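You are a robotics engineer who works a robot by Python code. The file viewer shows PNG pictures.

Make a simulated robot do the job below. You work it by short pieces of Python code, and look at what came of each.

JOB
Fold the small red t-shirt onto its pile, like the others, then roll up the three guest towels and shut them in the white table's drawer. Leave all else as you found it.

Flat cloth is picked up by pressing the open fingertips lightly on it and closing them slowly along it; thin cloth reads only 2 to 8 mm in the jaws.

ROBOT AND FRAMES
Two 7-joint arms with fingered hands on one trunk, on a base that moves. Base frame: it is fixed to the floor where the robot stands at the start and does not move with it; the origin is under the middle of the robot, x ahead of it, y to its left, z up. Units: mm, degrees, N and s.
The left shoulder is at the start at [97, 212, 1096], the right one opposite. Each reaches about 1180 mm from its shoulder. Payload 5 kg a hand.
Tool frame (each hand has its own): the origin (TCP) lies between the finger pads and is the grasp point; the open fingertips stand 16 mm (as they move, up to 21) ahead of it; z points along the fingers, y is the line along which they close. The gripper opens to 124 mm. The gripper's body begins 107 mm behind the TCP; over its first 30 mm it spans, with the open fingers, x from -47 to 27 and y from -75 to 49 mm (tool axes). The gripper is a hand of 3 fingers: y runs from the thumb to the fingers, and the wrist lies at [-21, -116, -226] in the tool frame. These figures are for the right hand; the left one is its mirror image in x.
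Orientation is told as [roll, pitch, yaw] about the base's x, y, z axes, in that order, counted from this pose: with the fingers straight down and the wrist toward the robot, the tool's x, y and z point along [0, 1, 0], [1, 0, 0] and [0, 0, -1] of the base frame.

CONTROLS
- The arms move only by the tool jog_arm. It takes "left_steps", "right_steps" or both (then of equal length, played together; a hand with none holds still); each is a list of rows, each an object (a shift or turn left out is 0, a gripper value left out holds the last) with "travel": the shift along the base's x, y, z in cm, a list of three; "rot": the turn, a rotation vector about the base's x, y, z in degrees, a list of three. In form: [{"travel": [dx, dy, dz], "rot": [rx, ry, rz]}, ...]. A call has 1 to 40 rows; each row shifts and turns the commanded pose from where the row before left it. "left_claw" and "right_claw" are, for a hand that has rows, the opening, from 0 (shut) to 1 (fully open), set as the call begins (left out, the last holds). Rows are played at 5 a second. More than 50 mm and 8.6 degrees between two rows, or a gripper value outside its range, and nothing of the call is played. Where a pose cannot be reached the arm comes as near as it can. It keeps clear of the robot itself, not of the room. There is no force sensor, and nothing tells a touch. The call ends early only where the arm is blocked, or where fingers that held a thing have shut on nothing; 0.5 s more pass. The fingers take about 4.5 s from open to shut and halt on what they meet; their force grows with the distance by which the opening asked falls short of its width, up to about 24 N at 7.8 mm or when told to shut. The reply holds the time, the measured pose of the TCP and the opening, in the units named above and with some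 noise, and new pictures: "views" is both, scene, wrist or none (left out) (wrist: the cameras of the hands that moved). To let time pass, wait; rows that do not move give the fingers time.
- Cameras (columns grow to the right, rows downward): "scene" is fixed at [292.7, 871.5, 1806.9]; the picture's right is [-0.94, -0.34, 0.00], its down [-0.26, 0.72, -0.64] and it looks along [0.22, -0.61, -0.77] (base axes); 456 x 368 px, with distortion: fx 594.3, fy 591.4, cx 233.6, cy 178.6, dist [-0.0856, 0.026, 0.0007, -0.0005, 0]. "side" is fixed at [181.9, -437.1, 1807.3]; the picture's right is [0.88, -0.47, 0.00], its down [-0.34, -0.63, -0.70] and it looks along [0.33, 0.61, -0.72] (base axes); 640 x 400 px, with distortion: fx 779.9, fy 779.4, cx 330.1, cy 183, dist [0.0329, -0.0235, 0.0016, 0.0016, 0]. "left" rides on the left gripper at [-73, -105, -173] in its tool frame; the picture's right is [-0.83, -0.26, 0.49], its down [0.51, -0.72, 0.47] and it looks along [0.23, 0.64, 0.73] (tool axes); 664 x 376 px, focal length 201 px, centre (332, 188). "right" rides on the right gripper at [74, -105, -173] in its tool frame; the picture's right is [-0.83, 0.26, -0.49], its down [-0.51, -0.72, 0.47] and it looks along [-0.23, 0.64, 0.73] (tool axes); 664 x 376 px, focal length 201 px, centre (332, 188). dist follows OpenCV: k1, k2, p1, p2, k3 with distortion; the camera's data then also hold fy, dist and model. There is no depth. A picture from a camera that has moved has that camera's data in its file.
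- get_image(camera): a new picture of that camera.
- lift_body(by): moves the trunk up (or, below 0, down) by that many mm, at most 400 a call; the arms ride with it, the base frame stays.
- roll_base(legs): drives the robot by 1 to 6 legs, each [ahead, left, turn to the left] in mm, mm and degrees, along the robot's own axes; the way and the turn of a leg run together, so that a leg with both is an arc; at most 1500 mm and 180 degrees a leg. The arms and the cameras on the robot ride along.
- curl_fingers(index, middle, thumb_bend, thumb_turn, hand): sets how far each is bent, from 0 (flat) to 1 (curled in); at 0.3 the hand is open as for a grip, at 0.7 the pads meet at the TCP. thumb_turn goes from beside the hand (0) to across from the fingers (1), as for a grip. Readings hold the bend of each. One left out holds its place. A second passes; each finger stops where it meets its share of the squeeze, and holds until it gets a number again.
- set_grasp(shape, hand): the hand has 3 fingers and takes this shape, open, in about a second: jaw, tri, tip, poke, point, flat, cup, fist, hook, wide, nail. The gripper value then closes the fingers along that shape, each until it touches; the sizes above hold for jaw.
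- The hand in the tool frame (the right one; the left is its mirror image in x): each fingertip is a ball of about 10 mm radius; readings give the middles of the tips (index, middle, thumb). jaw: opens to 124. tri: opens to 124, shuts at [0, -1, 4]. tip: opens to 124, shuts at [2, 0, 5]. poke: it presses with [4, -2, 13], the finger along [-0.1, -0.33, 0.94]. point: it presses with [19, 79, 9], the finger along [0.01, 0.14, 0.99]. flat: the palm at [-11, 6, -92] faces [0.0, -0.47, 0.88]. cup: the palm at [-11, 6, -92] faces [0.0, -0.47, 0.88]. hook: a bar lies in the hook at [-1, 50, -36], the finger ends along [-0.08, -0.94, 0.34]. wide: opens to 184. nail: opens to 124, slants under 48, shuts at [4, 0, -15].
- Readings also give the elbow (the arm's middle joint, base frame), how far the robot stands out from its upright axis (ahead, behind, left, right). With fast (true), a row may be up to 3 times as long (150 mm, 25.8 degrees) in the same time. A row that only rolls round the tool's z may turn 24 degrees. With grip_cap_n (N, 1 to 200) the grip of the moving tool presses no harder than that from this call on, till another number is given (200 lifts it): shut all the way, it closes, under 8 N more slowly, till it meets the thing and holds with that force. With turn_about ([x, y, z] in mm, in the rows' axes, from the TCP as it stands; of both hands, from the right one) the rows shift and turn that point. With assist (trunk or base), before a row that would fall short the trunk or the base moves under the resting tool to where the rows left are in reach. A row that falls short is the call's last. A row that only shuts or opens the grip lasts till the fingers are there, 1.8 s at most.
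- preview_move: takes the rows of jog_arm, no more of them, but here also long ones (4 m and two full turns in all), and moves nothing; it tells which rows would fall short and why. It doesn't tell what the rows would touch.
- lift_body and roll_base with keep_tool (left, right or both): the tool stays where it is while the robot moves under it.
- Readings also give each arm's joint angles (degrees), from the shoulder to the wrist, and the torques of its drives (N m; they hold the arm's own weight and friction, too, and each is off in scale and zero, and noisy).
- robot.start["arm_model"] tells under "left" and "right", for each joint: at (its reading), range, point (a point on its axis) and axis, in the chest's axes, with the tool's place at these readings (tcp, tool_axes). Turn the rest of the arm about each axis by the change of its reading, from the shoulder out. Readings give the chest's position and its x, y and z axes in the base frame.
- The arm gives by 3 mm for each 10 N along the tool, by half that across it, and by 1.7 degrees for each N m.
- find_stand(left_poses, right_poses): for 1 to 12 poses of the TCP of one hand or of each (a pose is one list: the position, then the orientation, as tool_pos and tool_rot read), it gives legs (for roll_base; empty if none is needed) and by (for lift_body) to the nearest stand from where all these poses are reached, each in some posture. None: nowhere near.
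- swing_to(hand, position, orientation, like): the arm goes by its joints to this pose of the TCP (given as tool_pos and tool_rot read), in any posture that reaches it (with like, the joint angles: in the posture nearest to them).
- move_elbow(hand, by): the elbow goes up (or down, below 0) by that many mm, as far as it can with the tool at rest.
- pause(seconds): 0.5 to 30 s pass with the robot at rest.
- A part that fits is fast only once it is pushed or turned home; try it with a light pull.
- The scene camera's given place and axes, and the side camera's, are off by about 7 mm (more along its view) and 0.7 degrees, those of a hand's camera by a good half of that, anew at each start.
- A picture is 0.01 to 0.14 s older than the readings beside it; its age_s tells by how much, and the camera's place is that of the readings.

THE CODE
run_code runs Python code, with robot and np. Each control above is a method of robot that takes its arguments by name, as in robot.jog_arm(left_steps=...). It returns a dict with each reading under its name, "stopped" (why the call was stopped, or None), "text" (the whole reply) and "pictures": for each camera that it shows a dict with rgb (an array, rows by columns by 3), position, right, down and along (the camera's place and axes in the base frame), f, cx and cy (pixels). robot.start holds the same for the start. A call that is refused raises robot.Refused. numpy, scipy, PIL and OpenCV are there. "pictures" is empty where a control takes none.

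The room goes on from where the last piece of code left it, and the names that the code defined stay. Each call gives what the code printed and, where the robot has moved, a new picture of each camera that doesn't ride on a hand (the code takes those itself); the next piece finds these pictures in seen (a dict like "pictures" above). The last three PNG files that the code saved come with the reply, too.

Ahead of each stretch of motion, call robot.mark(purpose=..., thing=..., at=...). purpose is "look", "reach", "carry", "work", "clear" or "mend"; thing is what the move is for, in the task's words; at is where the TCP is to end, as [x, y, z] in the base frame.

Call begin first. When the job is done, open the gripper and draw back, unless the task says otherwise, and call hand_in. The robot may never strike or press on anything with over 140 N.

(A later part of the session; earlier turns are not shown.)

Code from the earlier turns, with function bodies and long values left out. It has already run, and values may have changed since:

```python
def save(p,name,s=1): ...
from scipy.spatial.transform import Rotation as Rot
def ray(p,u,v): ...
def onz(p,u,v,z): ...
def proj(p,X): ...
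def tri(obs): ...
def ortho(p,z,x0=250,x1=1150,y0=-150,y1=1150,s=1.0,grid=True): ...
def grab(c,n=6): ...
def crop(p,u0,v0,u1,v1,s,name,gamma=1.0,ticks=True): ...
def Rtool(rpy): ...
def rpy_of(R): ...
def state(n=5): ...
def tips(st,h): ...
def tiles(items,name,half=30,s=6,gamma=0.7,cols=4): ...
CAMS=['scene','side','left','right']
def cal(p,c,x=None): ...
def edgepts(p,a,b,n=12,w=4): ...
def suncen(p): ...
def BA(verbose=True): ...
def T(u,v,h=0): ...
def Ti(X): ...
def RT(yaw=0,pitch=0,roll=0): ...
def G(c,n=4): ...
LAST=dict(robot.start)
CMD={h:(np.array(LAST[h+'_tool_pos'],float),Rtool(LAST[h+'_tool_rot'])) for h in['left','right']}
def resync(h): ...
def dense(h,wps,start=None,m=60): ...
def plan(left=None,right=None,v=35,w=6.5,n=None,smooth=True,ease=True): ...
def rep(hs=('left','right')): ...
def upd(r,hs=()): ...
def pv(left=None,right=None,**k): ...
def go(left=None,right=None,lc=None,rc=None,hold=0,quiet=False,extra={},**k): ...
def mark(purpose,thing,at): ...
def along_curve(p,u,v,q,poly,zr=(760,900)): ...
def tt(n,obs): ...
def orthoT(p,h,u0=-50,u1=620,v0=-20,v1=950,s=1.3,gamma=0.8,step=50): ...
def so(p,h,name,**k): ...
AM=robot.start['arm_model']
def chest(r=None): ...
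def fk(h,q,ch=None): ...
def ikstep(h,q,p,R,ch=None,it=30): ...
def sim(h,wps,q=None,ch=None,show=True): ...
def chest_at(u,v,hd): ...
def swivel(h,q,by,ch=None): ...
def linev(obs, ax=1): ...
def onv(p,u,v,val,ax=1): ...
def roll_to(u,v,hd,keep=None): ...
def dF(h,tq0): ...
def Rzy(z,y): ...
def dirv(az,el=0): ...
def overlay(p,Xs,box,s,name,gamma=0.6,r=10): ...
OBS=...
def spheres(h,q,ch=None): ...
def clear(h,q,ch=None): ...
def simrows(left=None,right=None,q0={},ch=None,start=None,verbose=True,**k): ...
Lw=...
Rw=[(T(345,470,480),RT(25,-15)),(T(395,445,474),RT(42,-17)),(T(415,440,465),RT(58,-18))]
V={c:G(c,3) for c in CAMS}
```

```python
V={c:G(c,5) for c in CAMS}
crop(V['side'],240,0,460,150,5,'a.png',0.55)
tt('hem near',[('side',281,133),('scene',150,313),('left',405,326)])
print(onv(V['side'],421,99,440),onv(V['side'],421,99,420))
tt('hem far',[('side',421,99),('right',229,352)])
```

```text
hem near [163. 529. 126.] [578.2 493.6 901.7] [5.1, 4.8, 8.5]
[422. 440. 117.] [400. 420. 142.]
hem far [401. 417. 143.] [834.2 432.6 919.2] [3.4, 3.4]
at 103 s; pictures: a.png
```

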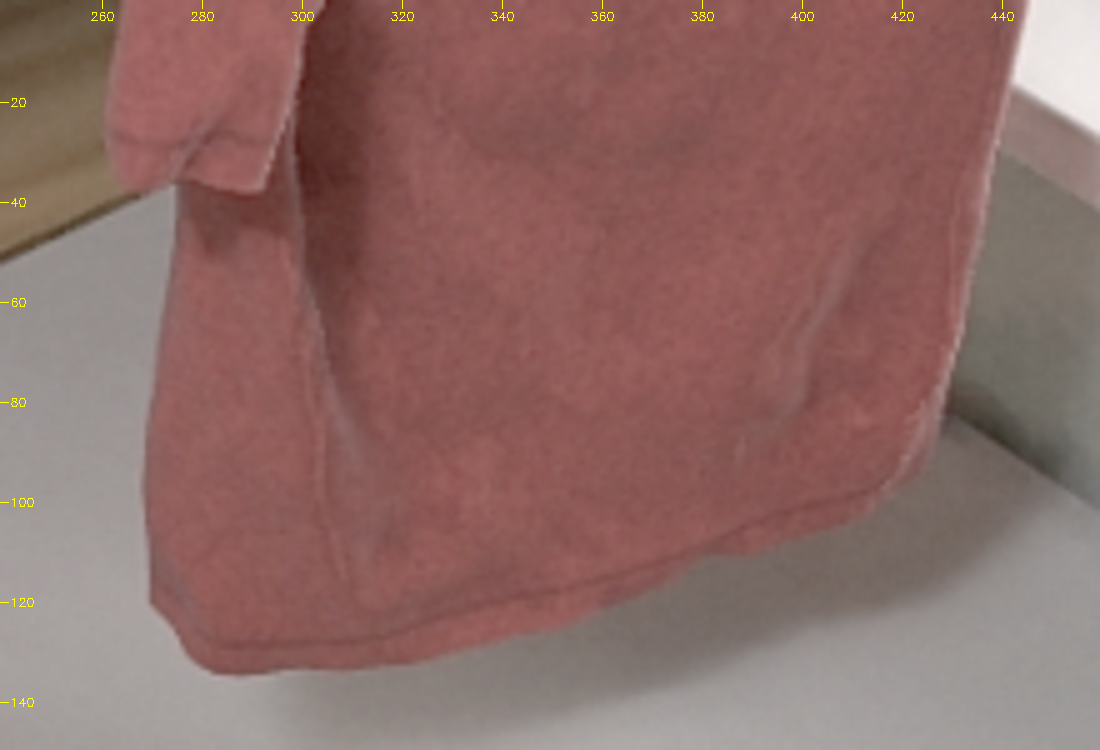

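```python
def laypath(uL=160,uR=418,vend=780):
    vh=[(385,415),(400,350),(470,290),(570,205),(680,110),(vend,32)]
    yl=[-35,-33,-28,-18,-5,8];yr=[60,62,64,66,66,66];pr=[-18,-20,-22,-26,-30,-32]
    return [(T(uL,v,h),RT(y,-10)) for (v,h),y in zip(vh,yl)],[(T(uR,v,h),RT(y,p)) for (v,h),y,p in zip(vh,yr,pr)]
Lw,Rw=laypath()
for stand in [None,(-385,215,10),(-375,235,14)]:
    print(stand)
    ch=chest_at(*stand) if stand else None
    q0={h:ikstep(h,LAST[h+'_joint angles'],*CMD[h],ch,it=100)[0] for h in ['left','right']}
    q,e=simrows(Lw,Rw,v=28,ch=ch,q0=q0)
```

```text
None
left 26 rows err 0.1 clear (22, 'elbow', 'post', 2) q [ 58.  99. -59. 122.  24. -29.  76.] elb [-350.  908.  466.] wr [  5. 780. 234.]
right 26 rows err 0.2 clear (85, 'hand', 'table', 25) q [ 95. -19. -78.  37.  86. -16. -29.] elb [ 94. 217. 235.] wr [349. 572. 162.]
  arm-arm (86, 'hand', 'cam', 4)
(-385, 215, 10)
left 26 rows err 0.1 clear (33, 'elbow', 'post', 2) q [ 46.  87. -39. 120.  35. -36.  57.] elb [-390.  914.  383.] wr [  5. 780. 234.]
right 26 rows err 0.1 clear (85, 'hand', 'table', 25) q [ 97.  -8. -83.  47.  71. -13.  -5.] elb [134. 193. 238.] wr [349. 572. 162.]
  arm-arm (86, 'hand', 'cam', 4)
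(-375, 235, 14)
left 26 rows err 0.1 clear (18, 'elbow', 'post', 2) q [ 50.  79. -39. 121.  37. -43.  50.] elb [-403.  927.  324.] wr [  5. 780. 234.]
right 26 rows err 0.1 clear (85, 'hand', 'table', 25) q [ 94.   2. -78.  58.  52. -16.  12.] elb [164. 173. 216.] wr [349. 572. 162.]
  arm-arm (86, 'hand', 'cam', 4)
at 103 s; pictures: none, as the robot has not moved
```

```python
def laypath(uL=160,uR=418,vend=780,yl=[-35,-33,-28,-18,-5,8],pl=[-10]*6,h0=415):
    vh=[(388,h0),(402,345),(470,288),(570,203),(680,110),(vend,34)]
    yr=[60,62,64,66,66,66];pr=[-18,-20,-22,-24,-26,-28]
    return [(T(uL,v,h),RT(y,p)) for (v,h),y,p in zip(vh,yl,pl)],[(T(uR,v,h),RT(y,p)) for (v,h),y,p in zip(vh,yr,pr)]
for yl,pl,h0 in [([-35,-33,-28,-18,-5,5],[-25,-25,-20,-15,-10,-10],395),([-20,-20,-20,-15,-5,5],[-10]*6,395),([-45,-45,-35,-20,-5,5],[-25,-25,-20,-15,-10,-10],395)]:
    Lw,Rw=laypath(yl=yl,pl=pl,h0=h0);q,e=simrows(Lw,Rw,v=28)
```

```text
left 26 rows err 9.8 clear (40, 'elbow', 'post', 2) q [ 52. 100. -54. 121.  24. -25.  75.] elb [-347.  907.  477.] wr [  5. 788. 236.]
right 26 rows err 0.1 clear (88, 'hand', 'table', 25) q [ 96. -20. -77.  35.  82. -20. -25.] elb [ 94. 228. 247.] wr [353. 581. 179.]
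  arm-arm (103, 'hand', 'cam', 2)
left 26 rows err 0.2 clear (22, 'elbow', 'post', 2) q [ 60.  99. -61. 121.  27. -26.  71.] elb [-354.  908.  466.] wr [  5. 788. 236.]
right 26 rows err 0.1 clear (88, 'hand', 'table', 25) q [ 96. -20. -77.  35.  82. -20. -25.] elb [ 94. 228. 247.] wr [353. 581. 179.]
  arm-arm (87, 'hand', 'cam', 4)
left 26 rows err 0.1 clear (42, 'elbow', 'post', 1) q [ 52. 100. -54. 121.  24. -25.  75.] elb [-346.  907.  478.] wr [  5. 788. 236.]
right 26 rows err 0.1 clear (88, 'hand', 'table', 25) q [ 96. -20. -77.  35.  82. -20. -25.] elb [ 94. 228. 247.] wr [353. 581. 179.]
  arm-arm (103, 'hand', 'cam', 2)
at 103 s; pictures: none, as the robot has not moved
```

```python
mark('work','small red t-shirt',Lw[-1][0])
go(Lw,Rw,v=28)
V={c:G(c,4) for c in CAMS}
save(V['left'],'a.png',2);save(V['right'],'b.png',2)
so(V['side'],6,'c.png',v0=300,s=1.5,gamma=0.6)
```

```text
t 109.0 rows 26
left T [161.9 779.1  35.2] base [525.5 737.6 811.2] rot [-0.2, -10.1, 16.6] err [ 2.  -0.5  1.2] 0.4 w 0.0 
   tips [[-3.4, 9.9, 5.9], [16.1, 2.9, 6.2], [-2.4, -7.6, 4.8]] tip h [31.1 29.5 29.1] 
   q [52.3, 100.3, -53.8, 121.1, 25.4, -24.9, 73.9] tq [10.41, 26.31, 16.89, 0.05, 0.09, -0.12, 0.2] elb [1.2, 757.9, 1251.9]
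right T [415.4 781.2  32.3] base [773.2 791.7 808.3] rot [0.0, -27.8, 78.1] err [-2.8  0.6 -1.7] 0.3 w 5.3 
   tips [[8.0, 18.0, 3.9], [-15.8, 15.3, 4.4], [1.9, -2.1, 1.9]] tip h [37.2 35.5 29.6] 
   q [98.4, -19.8, -81.9, 35.7, 86.4, -18.6, -23.4] tq [65.59, -5.16, 14.2, 5.82, -0.18, 2.24, -0.54] elb [578.1, 183.8, 1029.9]
at 109 s; pictures: scene, side, a.png, b.png, c.png
```

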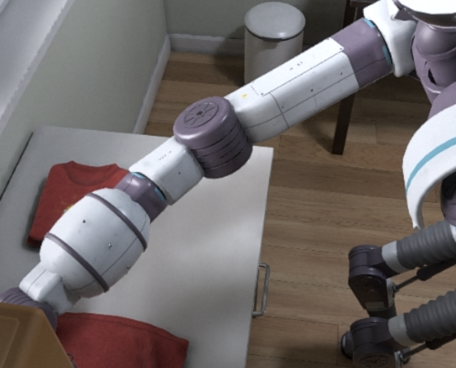

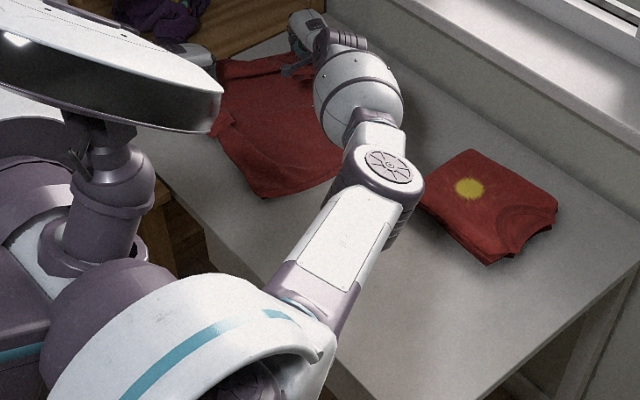

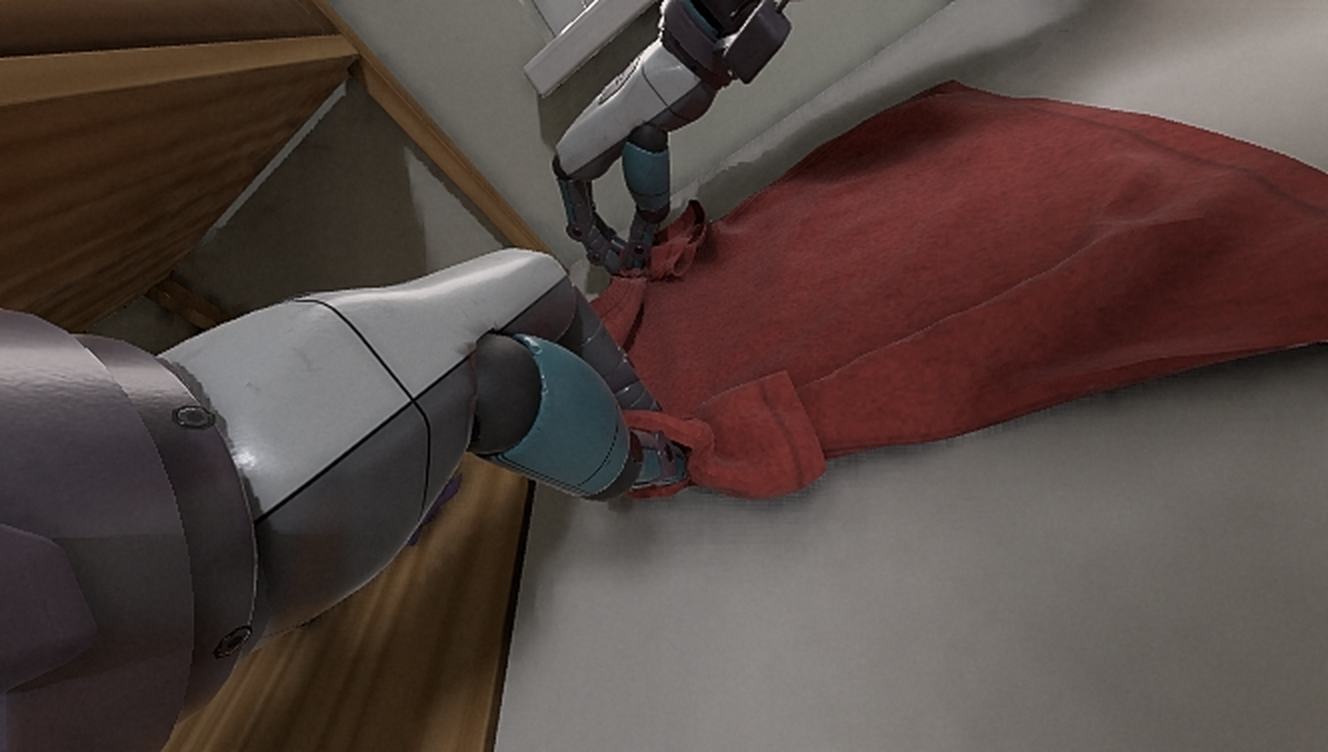

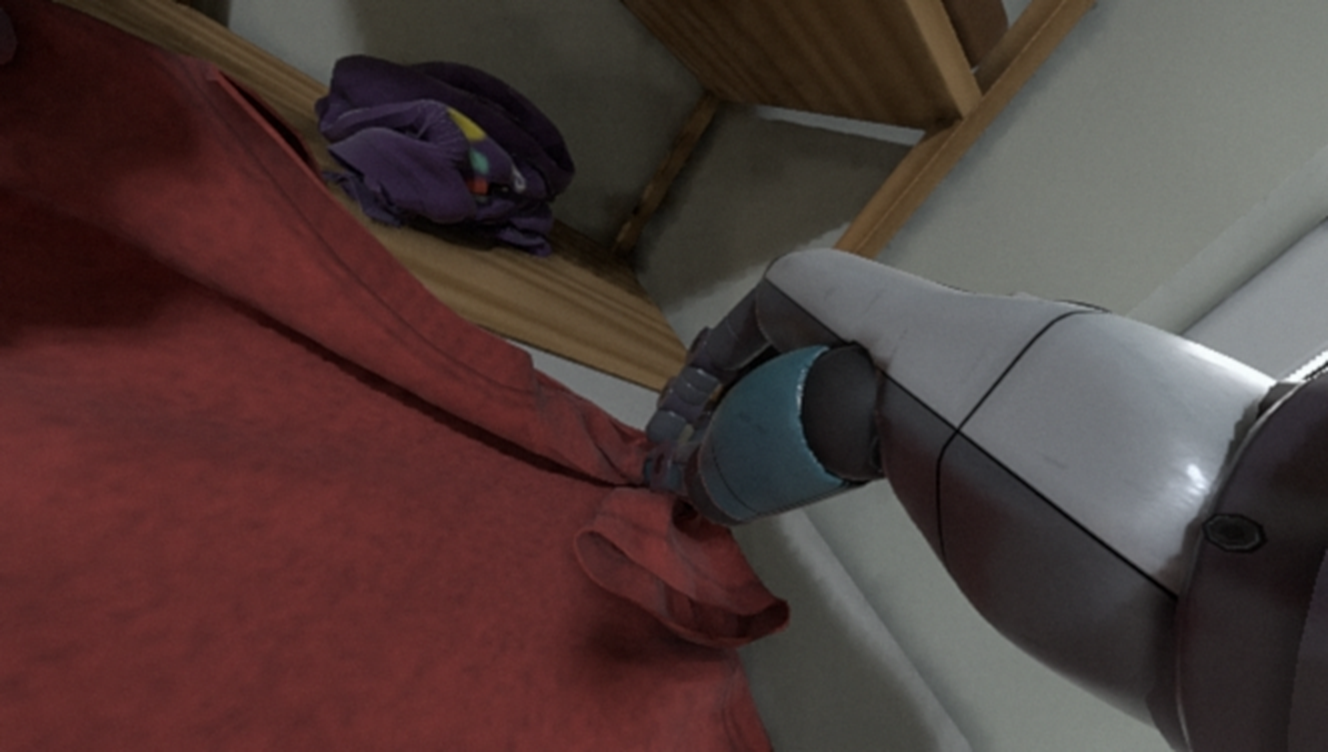

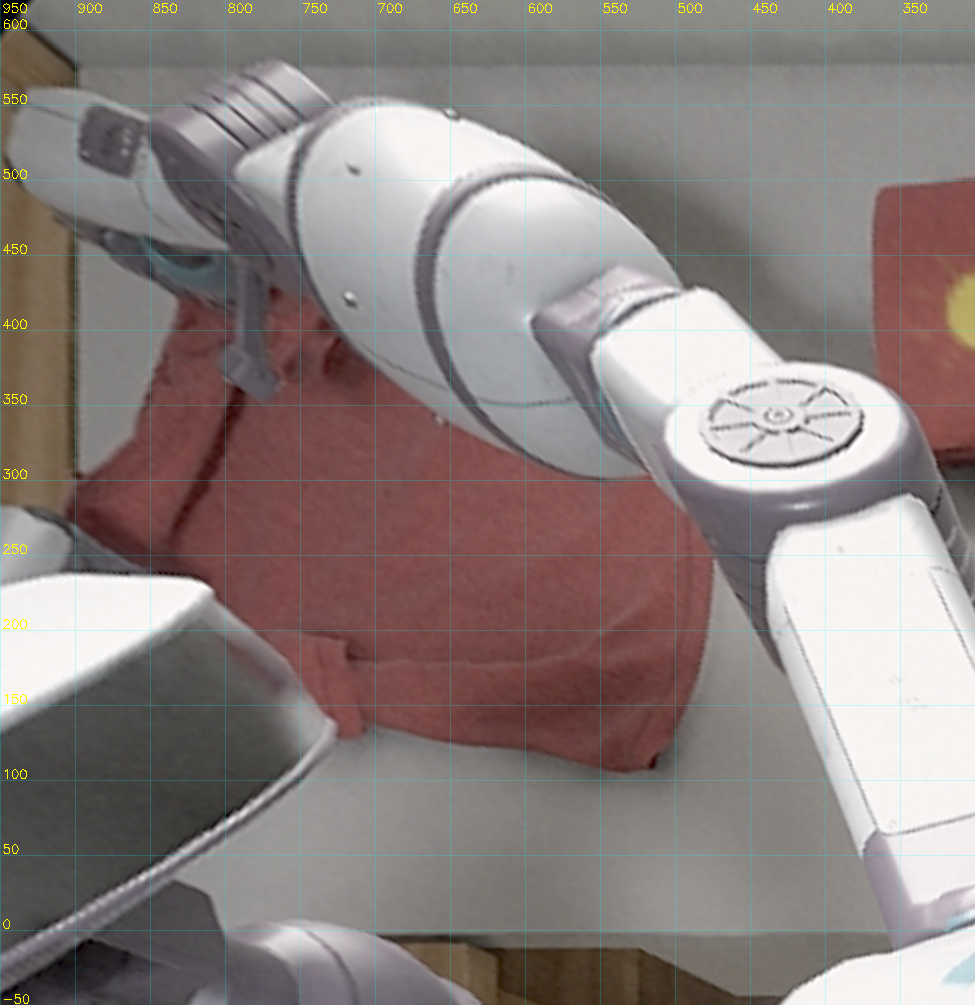

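```python
mark('clear','small red t-shirt',T(150,770,170))
go([(T(162,781,30),None)],[(T(415,782,32),None)],lc=0.42,rc=0.42,quiet=True,hold=6)
Lw=[(T(160,784,95),RT(5,-10)),(T(150,765,170),RT(-5,-8))]
Rw=[(T(418,780,100),RT(66,-28)),(T(330,400,230),RT(35,-10))]
q,e=simrows(Lw,Rw,v=40)
go(Lw,Rw,v=40)
V={c:G(c,5) for c in CAMS}
so(V['left'],8,'a.png',v0=300,s=1.5,gamma=0.6);so(V['right'],8,'b.png',v0=300,s=1.5,gamma=0.6)
so(V['side'],8,'c.png',v0=300,s=1.5,gamma=0.6)
```

```text
left 17 rows err 0.2 clear (37, 'wrist', 'post', 9) q [ 35. 122. -36. 124.  55.  -8.  56.] elb [-335.  845.  655.] wr [  6. 799. 377.]
right 17 rows err 0.2 clear (90, 'hand', 'sill', 2) q [118.  26. -85. 110.  50. -66.  59.] elb [ 157. -143.  400.] wr [217. 295. 432.]
  arm-arm (110, 'hand', 'cam', 0)
t 116.6 rows 17
left T [150.  764.4 170.6] base [516.9 720.8 946.6] rot [0.0, -8.0, 6.8] err [ 0.2 -0.6  0.6] 0.0 w 52.4 
   tips [[-7.8, 35.7, 5.2], [15.3, 35.8, 4.8], [0.4, -36.3, 3.9]] tip h [170.4 170.8 161.7] 
   q [35.7, 122.3, -35.6, 124.5, 55.1, -8.0, 56.2] tq [12.37, 25.01, 17.47, -8.49, 0.15, 0.86, 0.16] elb [25.0, 702.0, 1432.1]
right T [329.3 400.  229. ] base [ 767.1  401.  1005. ] rot [0.1, -9.8, 47.1] err [-0.7 -0.1 -1. ] 0.4 w 53.3 
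   tips [[8.3, 35.0, 4.9], [-15.8, 35.5, 4.7], [-0.2, -37.0, 2.7]] tip h [230.1 230.4 220. ] 
   q [118.4, 25.9, -85.7, 109.8, 50.7, -66.1, 58.9] tq [57.13, 2.04, 25.7, 1.45, -0.95, 0.82, -0.17] elb [711.0, -165.9, 1178.0]
at 117 s; pictures: scene, side, a.png, b.png, c.png
```

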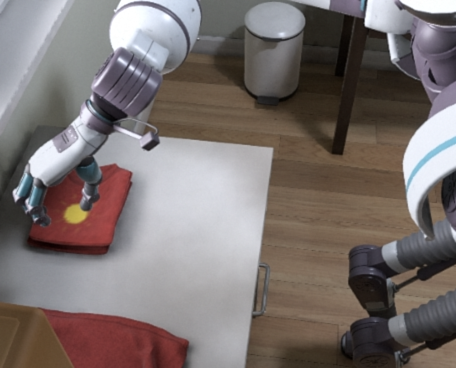

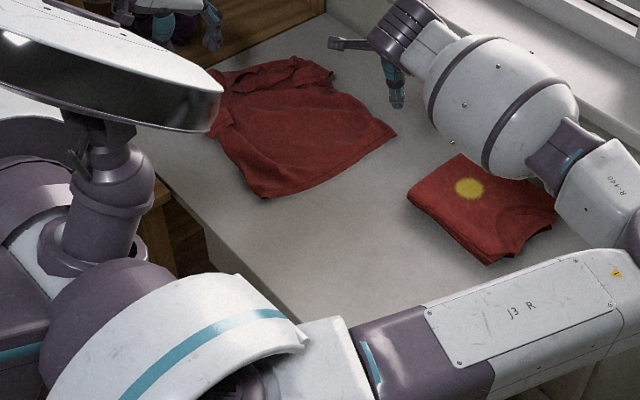

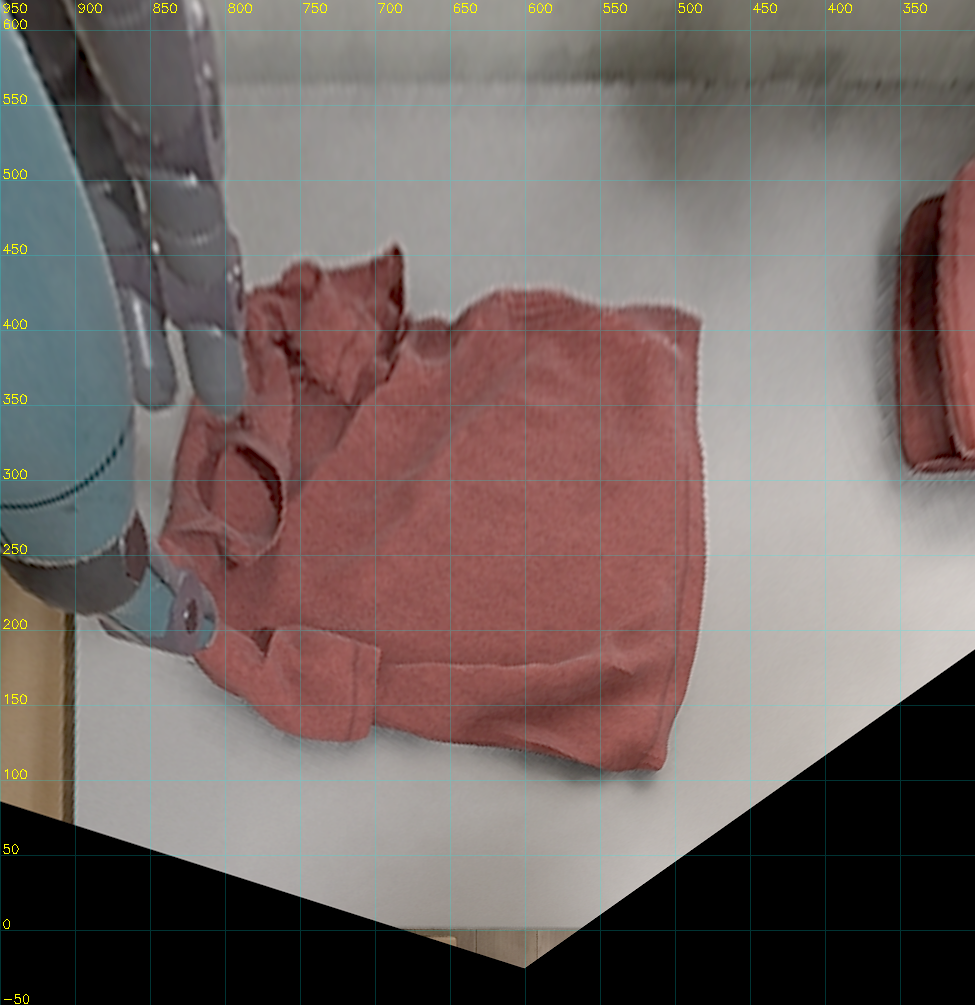

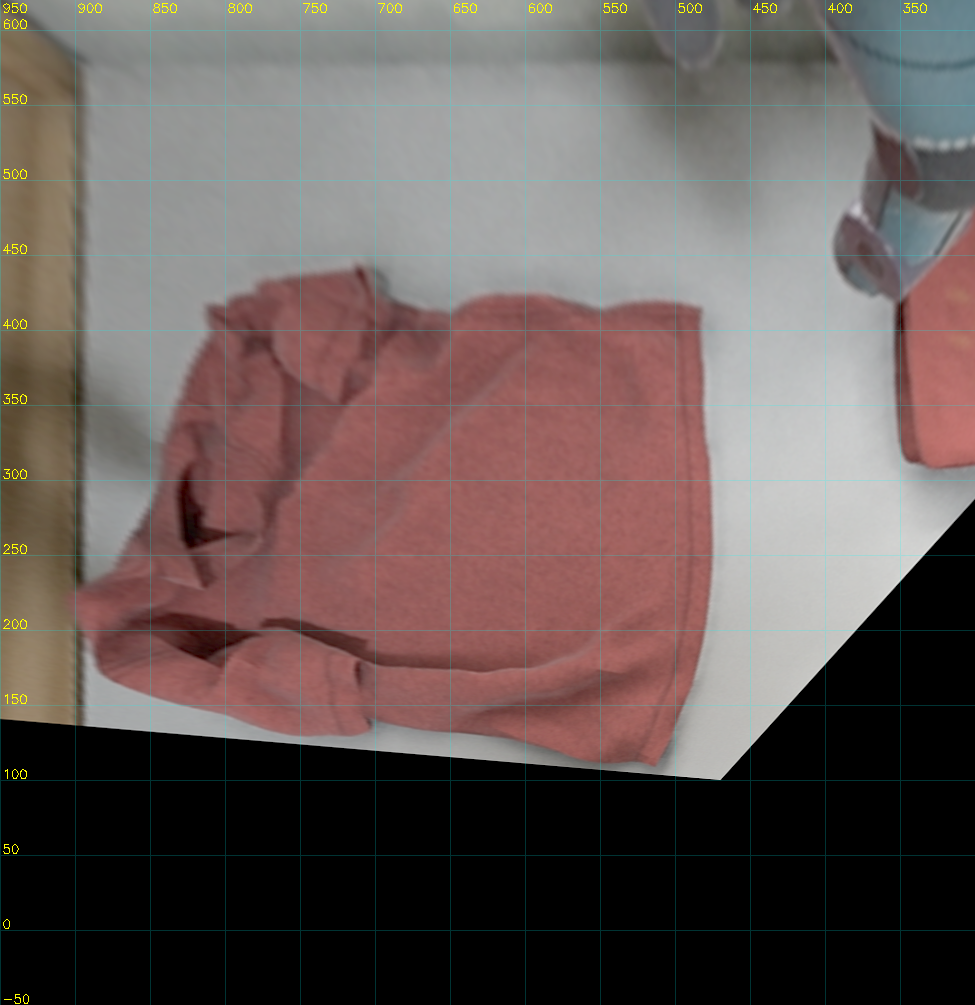

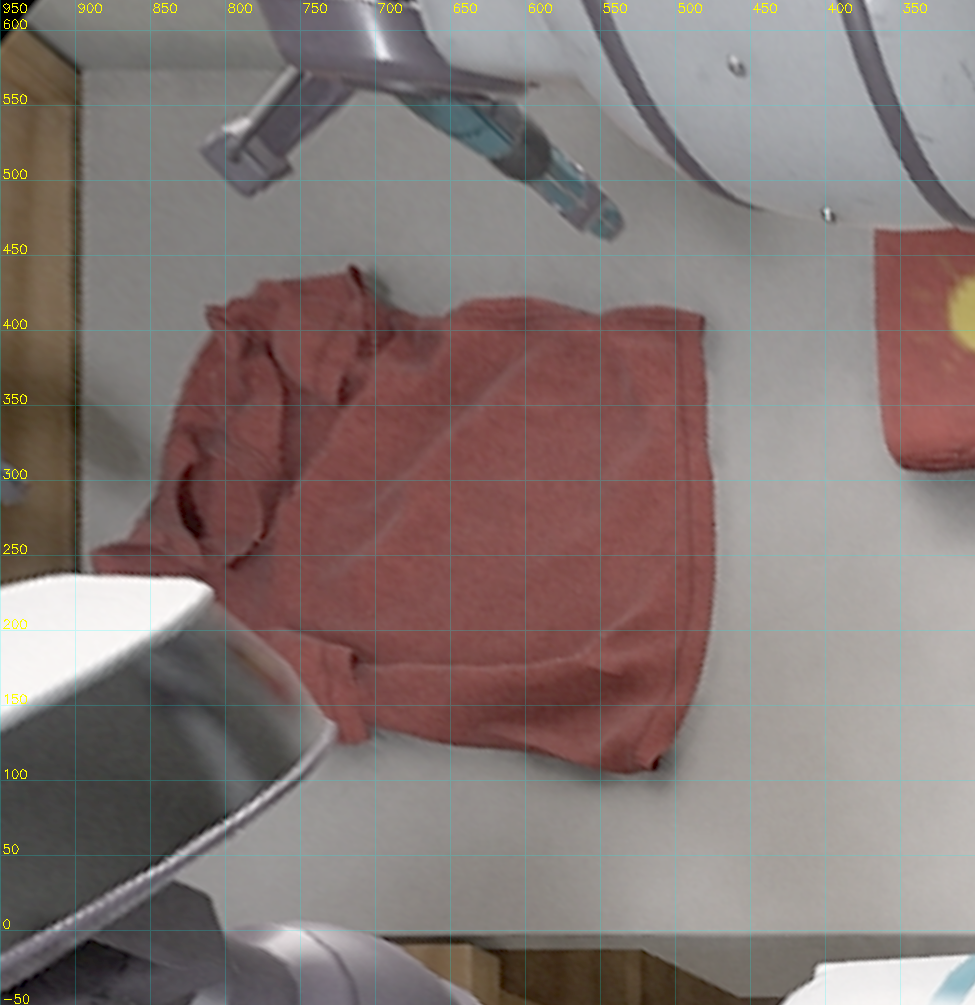

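```python
V={c:G(c,10) for c in CAMS}
crop(V['left'],300,130,470,300,7,'a.png',0.55)
crop(V['side'],195,40,365,150,7,'b.png',0.5)
uv=proj(V['right'],[T(100,900),T(460,900),T(100,670),T(460,670)]);print(uv)
crop(V['right'],max(0,int(uv[:,0].min())),int(uv[:,1].min())-10,int(uv[:,0].max()),int(uv[:,1].max())+5,6,'c.png',0.55)
```

```text
[[-45.15786708  75.79053248]
 [216.40378801 101.74227894]
 [-24.88298358 202.10827158]
 [255.63748847 163.39015972]]
at 117 s; pictures: a.png, b.png, c.png
```

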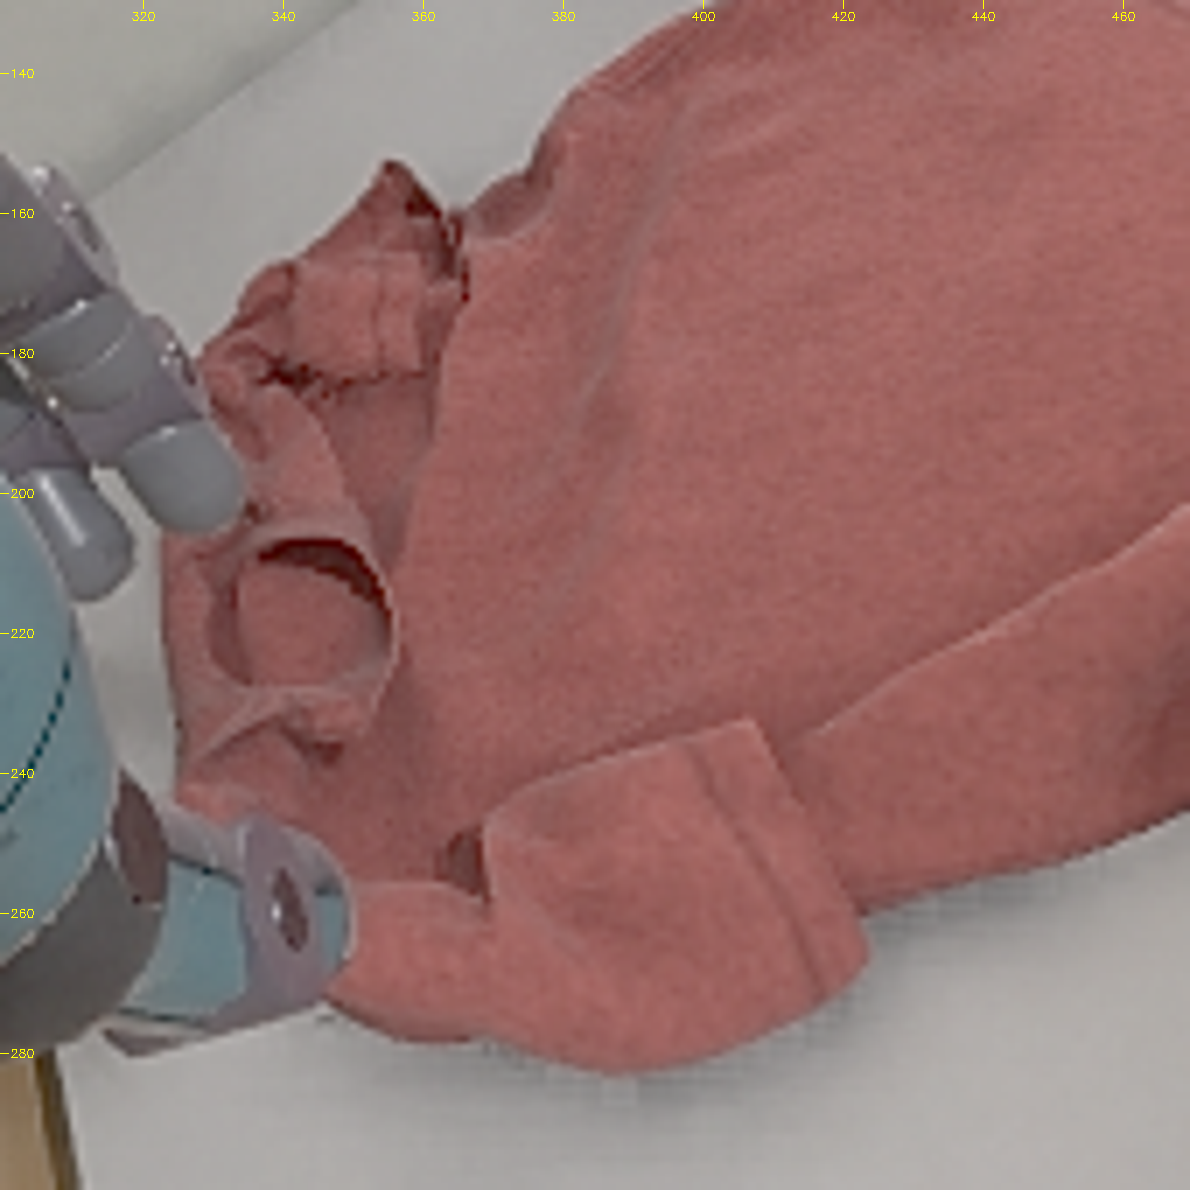

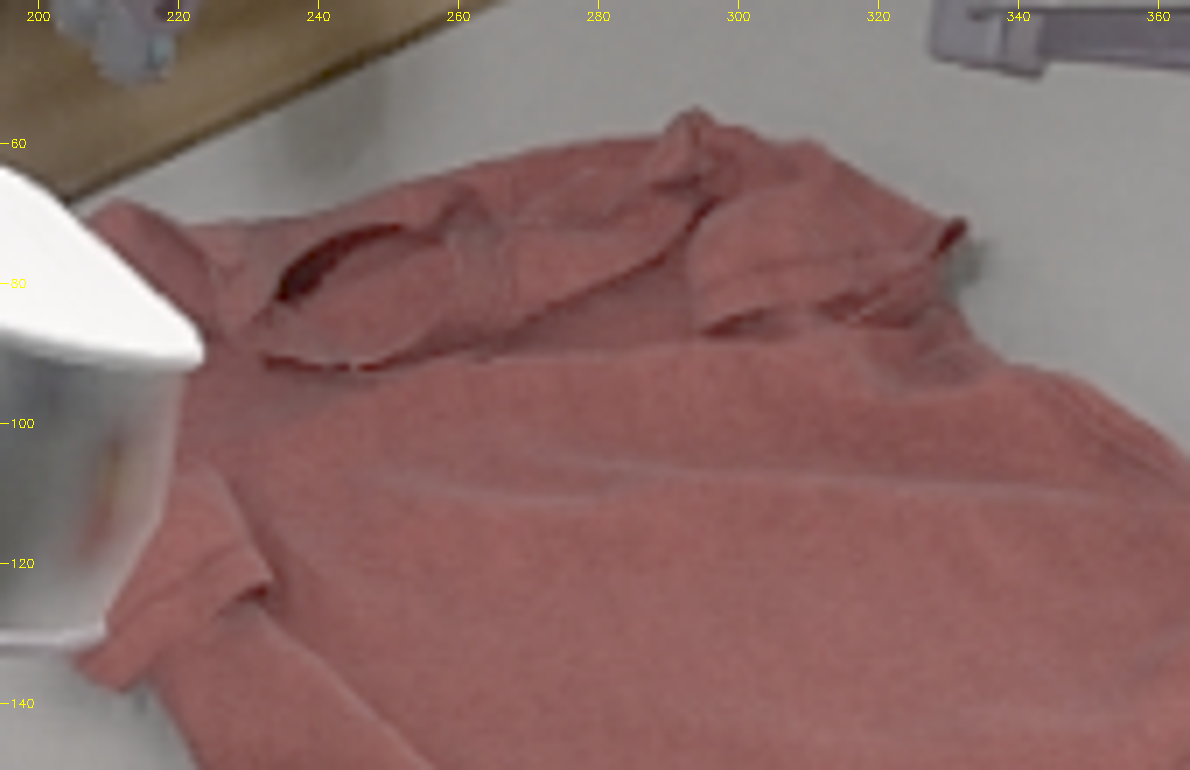

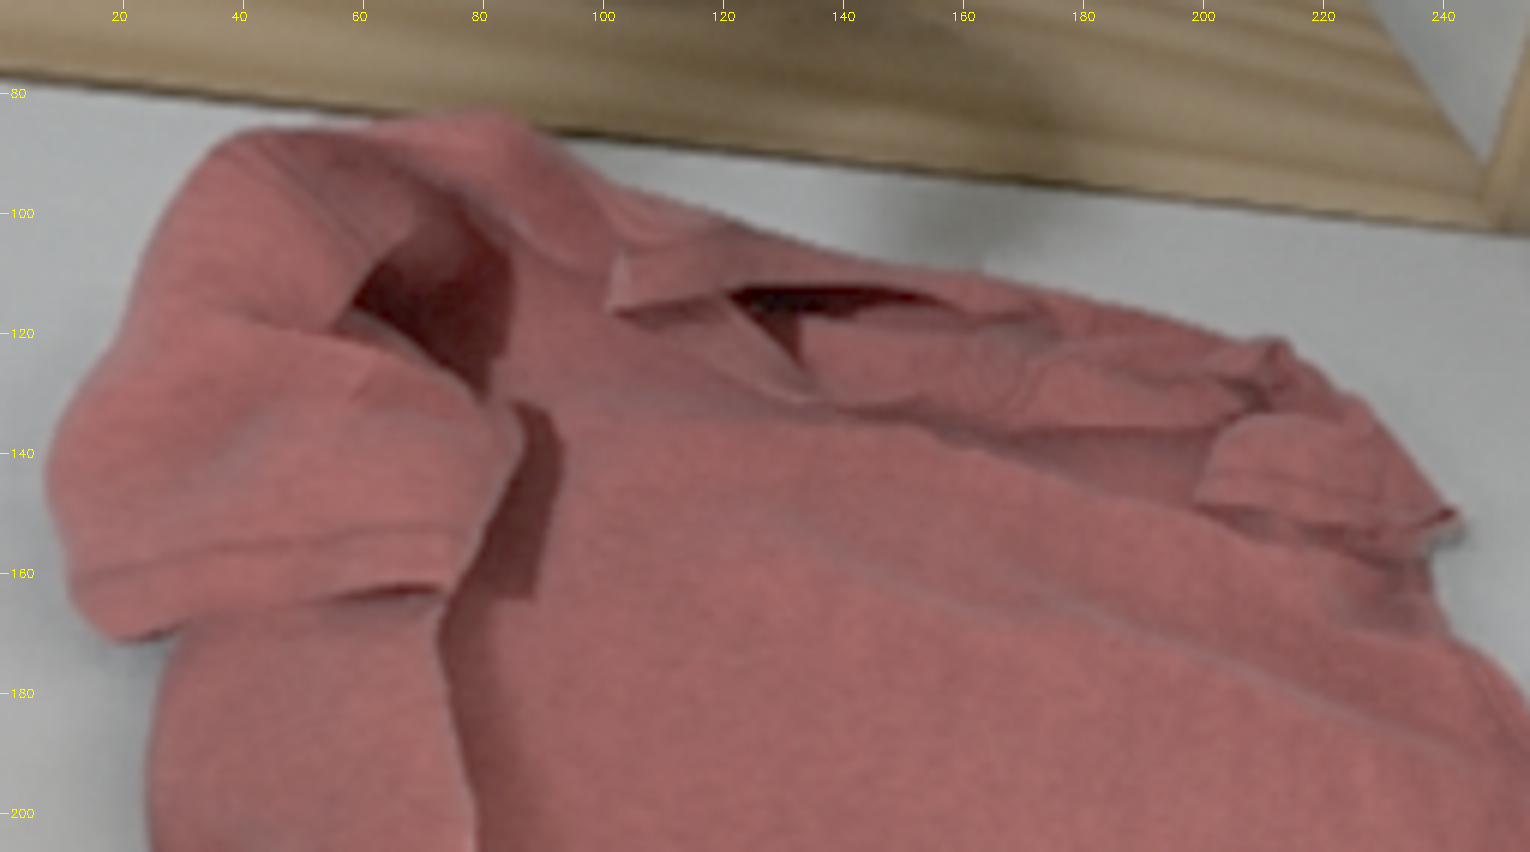

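```python
tt('near outer corner',[('left',423,264),('right',20,171),('side',211.5,138)])
tt('near inner corner',[('left',407,232.5),('right',73,163),('side',233,124.5)])
tt('near inner bend',[('left',369,246),('right',86,136),('side',223,106)])
tt('near outer bend',[('left',388,282.5),('right',8,146)])
tt('near sh peak',[('left',325,244),('right',83,84),('side',212,69)])
tt('far outer corner',[('left',355.5,152.5),('right',242.5,150),('side',332,71.5)])
tt('far inner corner',[('left',359.5,183),('right',199,148),('side',294.5,87)])
tt('far sh',[('left',330,180),('right',211,121),('side',294,56)])
tt('far bump',[('left',340,167),('right',225,130.5),('side',310,60)])
tt('collar near',[('left',348,238),('right',101,116),('side',232,91)])
tt('hem far',[('right',*proj(V['right'],T(414,482,8))[0]),('side',*proj(V['side'],T(409,481,8))[0]),('left',*proj(V['left'],T(407,483,8))[0])])
```

```text
near outer corner [132. 706.   6.] [511.4 660.2 781.8] [1.9, 2.1, 3.4]
near inner corner [178. 698.  21.] [558.1 661.8 797.4] [1.7, 1.6, 3.0]
near inner bend [200. 765.  11.] [565.6 731.4 786.9] [1.3, 2.0, 3.0]
near outer bend [133. 762.   0.] [500.4 714.6 776.3] [5.0, 5.0]
near sh peak [215. 820.  65.] [569.  788.3 841.4] [1.1, 1.6, 0.9]
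far outer corner [421. 686.  35.] [797.9 700.1 810.6] [1.8, 2.9, 2.3]
far inner corner [347. 720.  12.] [718.7 717.4 788.5] [1.9, 3.1, 2.0]
far sh [388. 774.  38.] [748.  778.8 814.5] [3.9, 2.9, 1.9]
far bump [402. 737.  43.] [769.1 746.  819. ] [4.4, 3.8, 1.5]
collar near [228. 787.  27.] [588.5 758.6 802.7] [2.3, 5.3, 7.2]
hem far [412. 482.   6.] [830.9 498.  782.4] [2.8, 1.3, 1.9]
at 117 s; pictures: none, as the robot has not moved
```

```python
tt('crease outer',[('left',366,278),('right',20,120)])
tt('crease inner',[('left',369,259),('right',55,119)])
tt('seam top',[('left',346,270),('right',38,89)])
for uv in [(350,273),(357,277),(366,278),(376,280),(388,282.5),(404,279),(418,271)]:
    X,e=along_curve(V['left'],*uv,V['right'],[(45,86),(33,92),(24,106),(20,120),(10,136),(8,146),(12,163),(20,171)],zr=(770,860));print(uv,Ti(X).round(0),e)
so(V['left'],25,'a.png',u0=80,u1=480,v0=640,v1=900,s=3,gamma=0.55)
```

```text
crease outer [148. 787.  23.] [510.3 742.2 798.7] [2.4, 2.4]
crease inner [173. 771.  33.] [538.4 732.5 808.9] [4.8, 4.8]
seam top [167. 807.  54.] [525.  765.8 830.5] [6.0, 6.0]
(350, 273) [160. 803.  44.] 0.2
(357, 277) [153. 797.  34.] 0.16
(366, 278) [148. 787.  27.] 0.22
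(376, 280) [142. 776.  19.] 0.06
(388, 282.5) [133. 763.  10.] 0.01
(404, 279) [130. 740.   2.] 0.15
(418, 271) [132. 717.  -6.] 0.02
at 117 s; pictures: a.png
```

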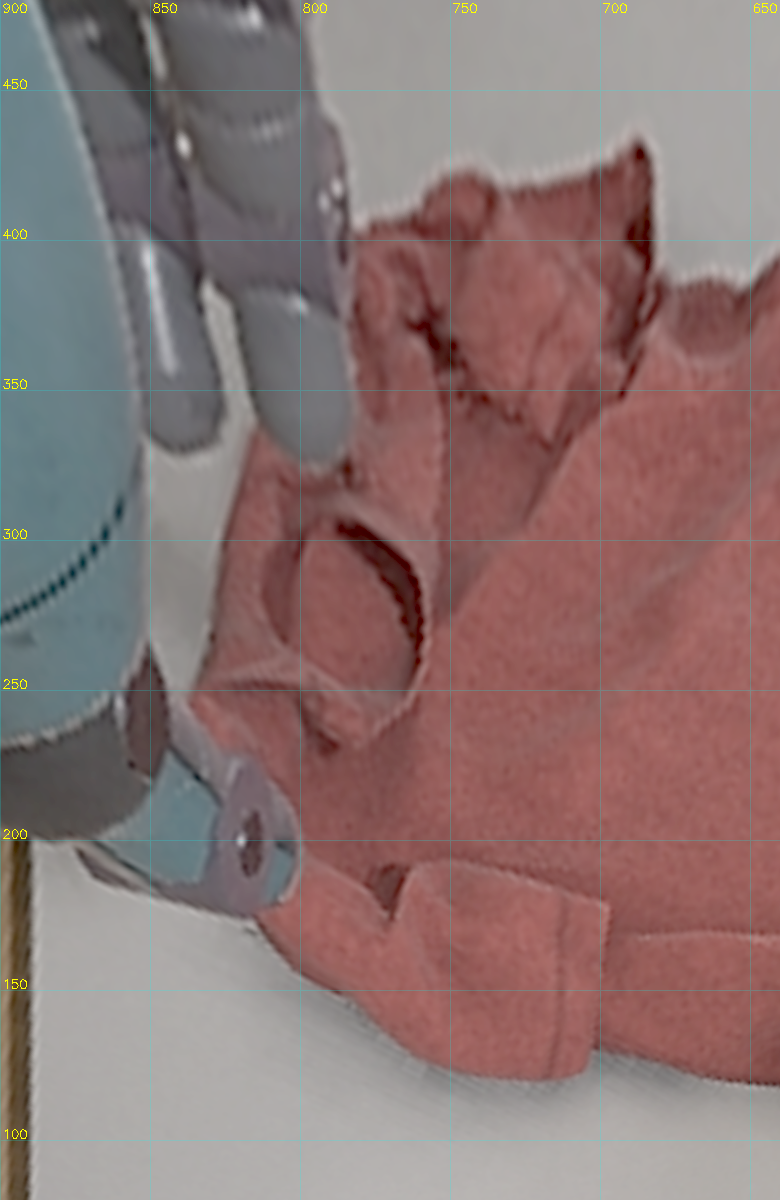

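```python
gL,gR=np.array([164,786,31.]),np.array([414,704,33.])
Lw=[(T(*(gL+[-2,-3,75])),RT(6,-4)),(T(*(gL+[0,0,55])),None)]
Rw=[(T(400,660,140),RT(35,-6)),(T(*(gR+[0,0,55])),RT(35,-5))]
for by in [0,-300]:
    q0={'left':swivel('left',LAST['left_joint angles'],by)};print(by,q0['left'].round(0))
    q,e=simrows(Lw,Rw,q0=q0)
    q,e=simrows([(T(*gL),None)],[(T(*gR),None)],q0=q,start=e)
    q,e=simrows([(T(115,775,120),RT(0,-8)),(T(100,600,300),RT(-20,-15)),(T(100,420,410),RT(-40,-20))],[(T(470,730,110),RT(50,-15)),(T(470,580,270),RT(55,-20)),(T(470,400,370),RT(55,-20))],q0=q,start=e)
    q,e=simrows([(T(100,560,220),RT(-20,-12)),(T(100,760,30),RT(5,-8))],[(T(470,520,210),RT(60,-22)),(T(470,715,30),RT(60,-25))],q0=q,start=e)
```

```text
0 [ 36. 122. -36. 124.  55.  -8.  56.]
left 12 rows err 0.1 clear (41, 'wrist', 'post', 0) q [ 35. 108. -34. 121.  48. -26.  62.] elb [-327.  893.  544.] wr [ 31. 794. 303.]
right 12 rows err 0.0 clear (71, 'hand', 'sill', 11) q [111. -17. -90.  50.  53. -53.  46.] elb [133. 207. 340.] wr [316. 609. 303.]
  arm-arm (90, 'hand', 'cam', 11)
left 4 rows err 0.1 clear (40, 'fore', 'post', 3) q [ 35. 101. -36. 119.  40. -27.  64.] elb [-323.  905.  489.] wr [ 31. 793. 248.]
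right 4 rows err 0.1 clear (71, 'hand', 'sill', 0) q [107. -18. -93.  46.  50. -49.  46.] elb [123. 215. 312.] wr [316. 609. 248.]
  arm-arm (90, 'hand', 'cam', 0)
left 18 rows err 0.0 clear (41, 'wrist', 'board1', 1) q [ 42. 146.  -6. 143.  48.  12.  81.] elb [-381.  701.  808.] wr [-29. 556. 582.]
right 18 rows err 0.2 clear (27, 'hand', 'sill', 3) q [121.  24. -75.  85.  79. -49.  12.] elb [ 162. -132.  428.] wr [381. 235. 542.]
  arm-arm (99, 'hand', 'cam', 0)
left 17 rows err 37.2 clear (79, 'wrist', 'post', 16) q [ 53. 106. -60. 128.  15. -25.  86.] elb [-368.  898.  515.] wr [-48. 769. 237.]
right 17 rows err 0.1 clear (36, 'hand', 'sill', 12) q [100. -15. -83.  39.  77. -20. -10.] elb [121. 186. 260.] wr [388. 531. 185.]
  arm-arm (182, 'hand', 'cam', 1)
-300 [ 147.  106. -117.  125.   72.  -49.   16.]
left 12 rows err 0.2 clear (41, 'wrist', 'post', 0) q [ 144.  101. -126.  121.   57.  -46.   36.] elb [-392.  903.  372.] wr [ 31. 794. 303.]
right 12 rows err 0.0 clear (71, 'hand', 'sill', 11) q [111. -17. -90.  50.  53. -53.  46.] elb [133. 207. 340.] wr [316. 609. 303.]
  arm-arm (90, 'hand', 'cam', 11)
left 4 rows err 0.0 clear (46, 'fore', 'board1', 2) q [ 142.   98. -132.  119.   50.  -39.   42.] elb [-377.  906.  378.] wr [ 31. 794. 248.]
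right 4 rows err 0.1 clear (71, 'hand', 'sill', 0) q [107. -18. -93.  46.  50. -49.  46.] elb [123. 215. 312.] wr [316. 609. 248.]
  arm-arm (90, 'hand', 'cam', 0)
left 18 rows err 0.0 clear (41, 'wrist', 'board1', 1) q [157.  84. -97. 143.  95. -50.  25.] elb [-273.  906.  464.] wr [-29. 556. 582.]
right 18 rows err 0.2 clear (27, 'hand', 'sill', 3) q [121.  24. -75.  85.  79. -49.  12.] elb [ 162. -132.  428.] wr [381. 235. 542.]
  arm-arm (99, 'hand', 'cam', 0)
left 17 rows err 32.2 clear (79, 'wrist', 'post', 16) q [ 139.  109. -130.  128.   41.  -38.   43.] elb [-458.  887.  355.] wr [-47. 769. 237.]
right 17 rows err 0.1 clear (36, 'hand', 'sill', 12) q [100. -15. -83.  39.  77. -20. -10.] elb [121. 186. 260.] wr [388. 531. 185.]
  arm-arm (182, 'hand', 'cam', 1)
at 117 s; pictures: none, as the robot has not moved
```

```python
def nullpath(h,q,sgn,n=120,step=2.0,ch=None):
    q=np.array(q,float);p,R=fk(h,q,ch)[:2];R=Rot.from_matrix(R).as_matrix();prev=None;out=[];lim=np.array(AM[h]['range'])
    for k in range(n):
        x,Rx,pts,ax=fk(h,q,ch);J=np.vstack([np.cross(ax,(x-pts)/1000).T,0.3*ax.T]);nv=np.linalg.svd(J)[2][-1]
        if prev is None: nv*=sgn*np.sign(fk(h,q+nv*.5,ch)[2][3][2]-pts[3][2])
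        elif nv@prev<0: nv=-nv
        prev=nv;q=q+nv*step
        if (q<lim[:,0]).any() or (q>lim[:,1]).any(): break
        q,e=ikstep(h,q,p,R,ch);out.append(q)
    return out
for q in nullpath('left',LAST['left_joint angles'],-1)[::8]: print(q.round(0),Ti(fk('left',q)[2][3]).round(0))
def simswing(h,p,R,like,q=None):
    q0=np.array(LAST[h+'_joint angles'] if q is None else q,float);q1,e=ikstep(h,like,p,R,it=200)
    print('swing to',q1.round(0),'err',round(e,1))
    for s in np.linspace(0,1,9):
        qq=q0+s*(q1-q0);x,Rx,pts,ax=fk(h,qq);print('  ',Ti(x).round(0),'elb',Ti(pts[3]).round(0),clear(h,qq))
    return q1
q1=simswing('left',T(160,780,120),RT(6,-4),[15,55,20,120,48,-62,15])
```

```text
[ 36. 122. -36. 125.  56.  -8.  55.] [-337.  847.  654.]
[ 40. 119. -37. 125.  66. -12.  44.] [-352.  859.  631.]
[ 49. 114. -41. 125.  72. -18.  35.] [-373.  874.  592.]
[ 60. 110. -47. 125.  74. -24.  29.] [-392.  886.  550.]
[ 71. 107. -56. 125.  74. -29.  26.] [-404.  893.  514.]
[ 84. 105. -65. 125.  74. -33.  24.] [-412.  897.  485.]
[ 96. 104. -75. 125.  74. -36.  22.] [-417.  899.  459.]
[108. 104. -85. 125.  74. -39.  21.] [-421.  900.  436.]
[120. 104. -95. 125.  74. -42.  19.] [-423.  900.  414.]
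[ 132.  104. -105.  125.   73.  -45.   18.] [-425.  899.  391.]
[ 144.  105. -114.  125.   73.  -48.   17.] [-425.  897.  365.]
[ 156.  107. -124.  125.   72.  -52.   15.] [-424.  893.  335.]
[ 168.  110. -132.  125.   71.  -57.   13.] [-420.  885.  298.]
swing to [ 12.  59.  29. 123.  55. -73.  18.] err 0.0
   [150. 764. 171.] elb [-335.  846.  656.] (42, 'wrist', 'post')
   [183. 730. 155.] elb [-320.  874.  600.] (55, 'fore', 'post')
   [208. 704. 147.] elb [-310.  894.  540.] (50, 'fore', 'post')
   [226. 688. 145.] elb [-307.  907.  478.] (49, 'fore', 'post')
   [236. 684. 147.] elb [-310.  911.  416.] (51, 'fore', 'post')
   [236. 694. 148.] elb [-320.  907.  354.] (52, 'fore', 'post')
   [224. 715. 145.] elb [-336.  895.  294.] (55, 'fore', 'post')
   [200. 745. 136.] elb [-358.  875.  238.] (62, 'fore', 'board1')
   [160. 780. 120.] elb [-385.  848.  187.] (52, 'wrist', 'post')
at 117 s; pictures: none, as the robot has not moved
```

```python
q1=simswing('left',T(163,785,92),RT(6,-4),[12,64,22,123,55,-68,22])
st={'left':(T(163,785,92),RT(6,-4)),'right':CMD['right']}
q,e=simrows(None,Rw,q0={'left':q1},start=st)
q,e=simrows([(T(*gL),None)],[(T(*gR),None)],q0=q,start=e)
q,e=simrows([(T(112,775,120),RT(0,-6)),(T(95,620,300),RT(-20,-10)),(T(95,430,410),RT(-40,-15))],[(T(455,725,110),RT(48,-15)),(T(465,590,270),RT(55,-20)),(T(465,400,370),RT(55,-20))],q0=q,start=e)
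q,e=simrows([(T(95,560,220),RT(-25,-10)),(T(95,760,30),RT(-5,-5))],[(T(465,520,210),RT(60,-22)),(T(465,715,30),RT(60,-25))],q0=q,start=e)
```

```text
swing to [  9.  61.  28. 121.  55. -67.  20.] err 0.1
   [150. 764. 171.] elb [-335.  846.  656.] (42, 'wrist', 'post')
   [182. 731. 152.] elb [-318.  874.  601.] (54, 'fore', 'post')
   [206. 706. 140.] elb [-308.  894.  543.] (48, 'fore', 'post')
   [224. 690. 134.] elb [-305.  906.  482.] (47, 'fore', 'post')
   [234. 687. 131.] elb [-309.  911.  421.] (47, 'fore', 'post')
   [234. 696. 128.] elb [-321.  908.  361.] (49, 'fore', 'post')
   [224. 717. 121.] elb [-340.  897.  304.] (51, 'fore', 'post')
   [201. 748. 110.] elb [-365.  879.  250.] (59, 'fore', 'board1')
   [163. 785.  92.] elb [-395.  854.  202.] (47, 'wrist', 'post')
right 12 rows err 0.0 clear (71, 'hand', 'sill', 11) q [111. -17. -90.  50.  53. -53.  46.] elb [133. 207. 340.] wr [316. 609. 303.]
  arm-arm (88, 'hand', 'cam', 11)
left 4 rows err 0.2 clear (47, 'wrist', 'board1', 0) q [  8.  58.  23. 119.  50. -62.  18.] elb [-404.  840.  180.] wr [ 31. 793. 248.]
right 4 rows err 0.1 clear (71, 'hand', 'sill', 0) q [107. -18. -93.  46.  50. -49.  46.] elb [123. 215. 312.] wr [316. 609. 248.]
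  arm-arm (88, 'hand', 'cam', 0)
left 18 rows err 0.0 clear (41, 'wrist', 'board1', 1) q [ 13. 100.  45. 142. 101. -49.  22.] elb [-289.  900.  515.] wr [-22. 556. 598.]
right 18 rows err 0.2 clear (42, 'hand', 'sill', 3) q [122.  25. -76.  86.  79. -48.  13.] elb [ 160. -136.  433.] wr [376. 235. 542.]
  arm-arm (98, 'hand', 'cam', 0)
left 16 rows err 12.9 clear (53, 'wrist', 'post', 15) q [ -7.  55.  35. 125.  60. -57.   4.] elb [-477.  828.  196.] wr [-38. 793. 245.]
right 16 rows err 0.1 clear (41, 'hand', 'sill', 11) q [100. -14. -85.  40.  75. -20.  -6.] elb [124. 180. 262.] wr [383. 531. 185.]
  arm-arm (181, 'hand', 'cam', 0)
at 117 s; pictures: none, as the robot has not moved
```

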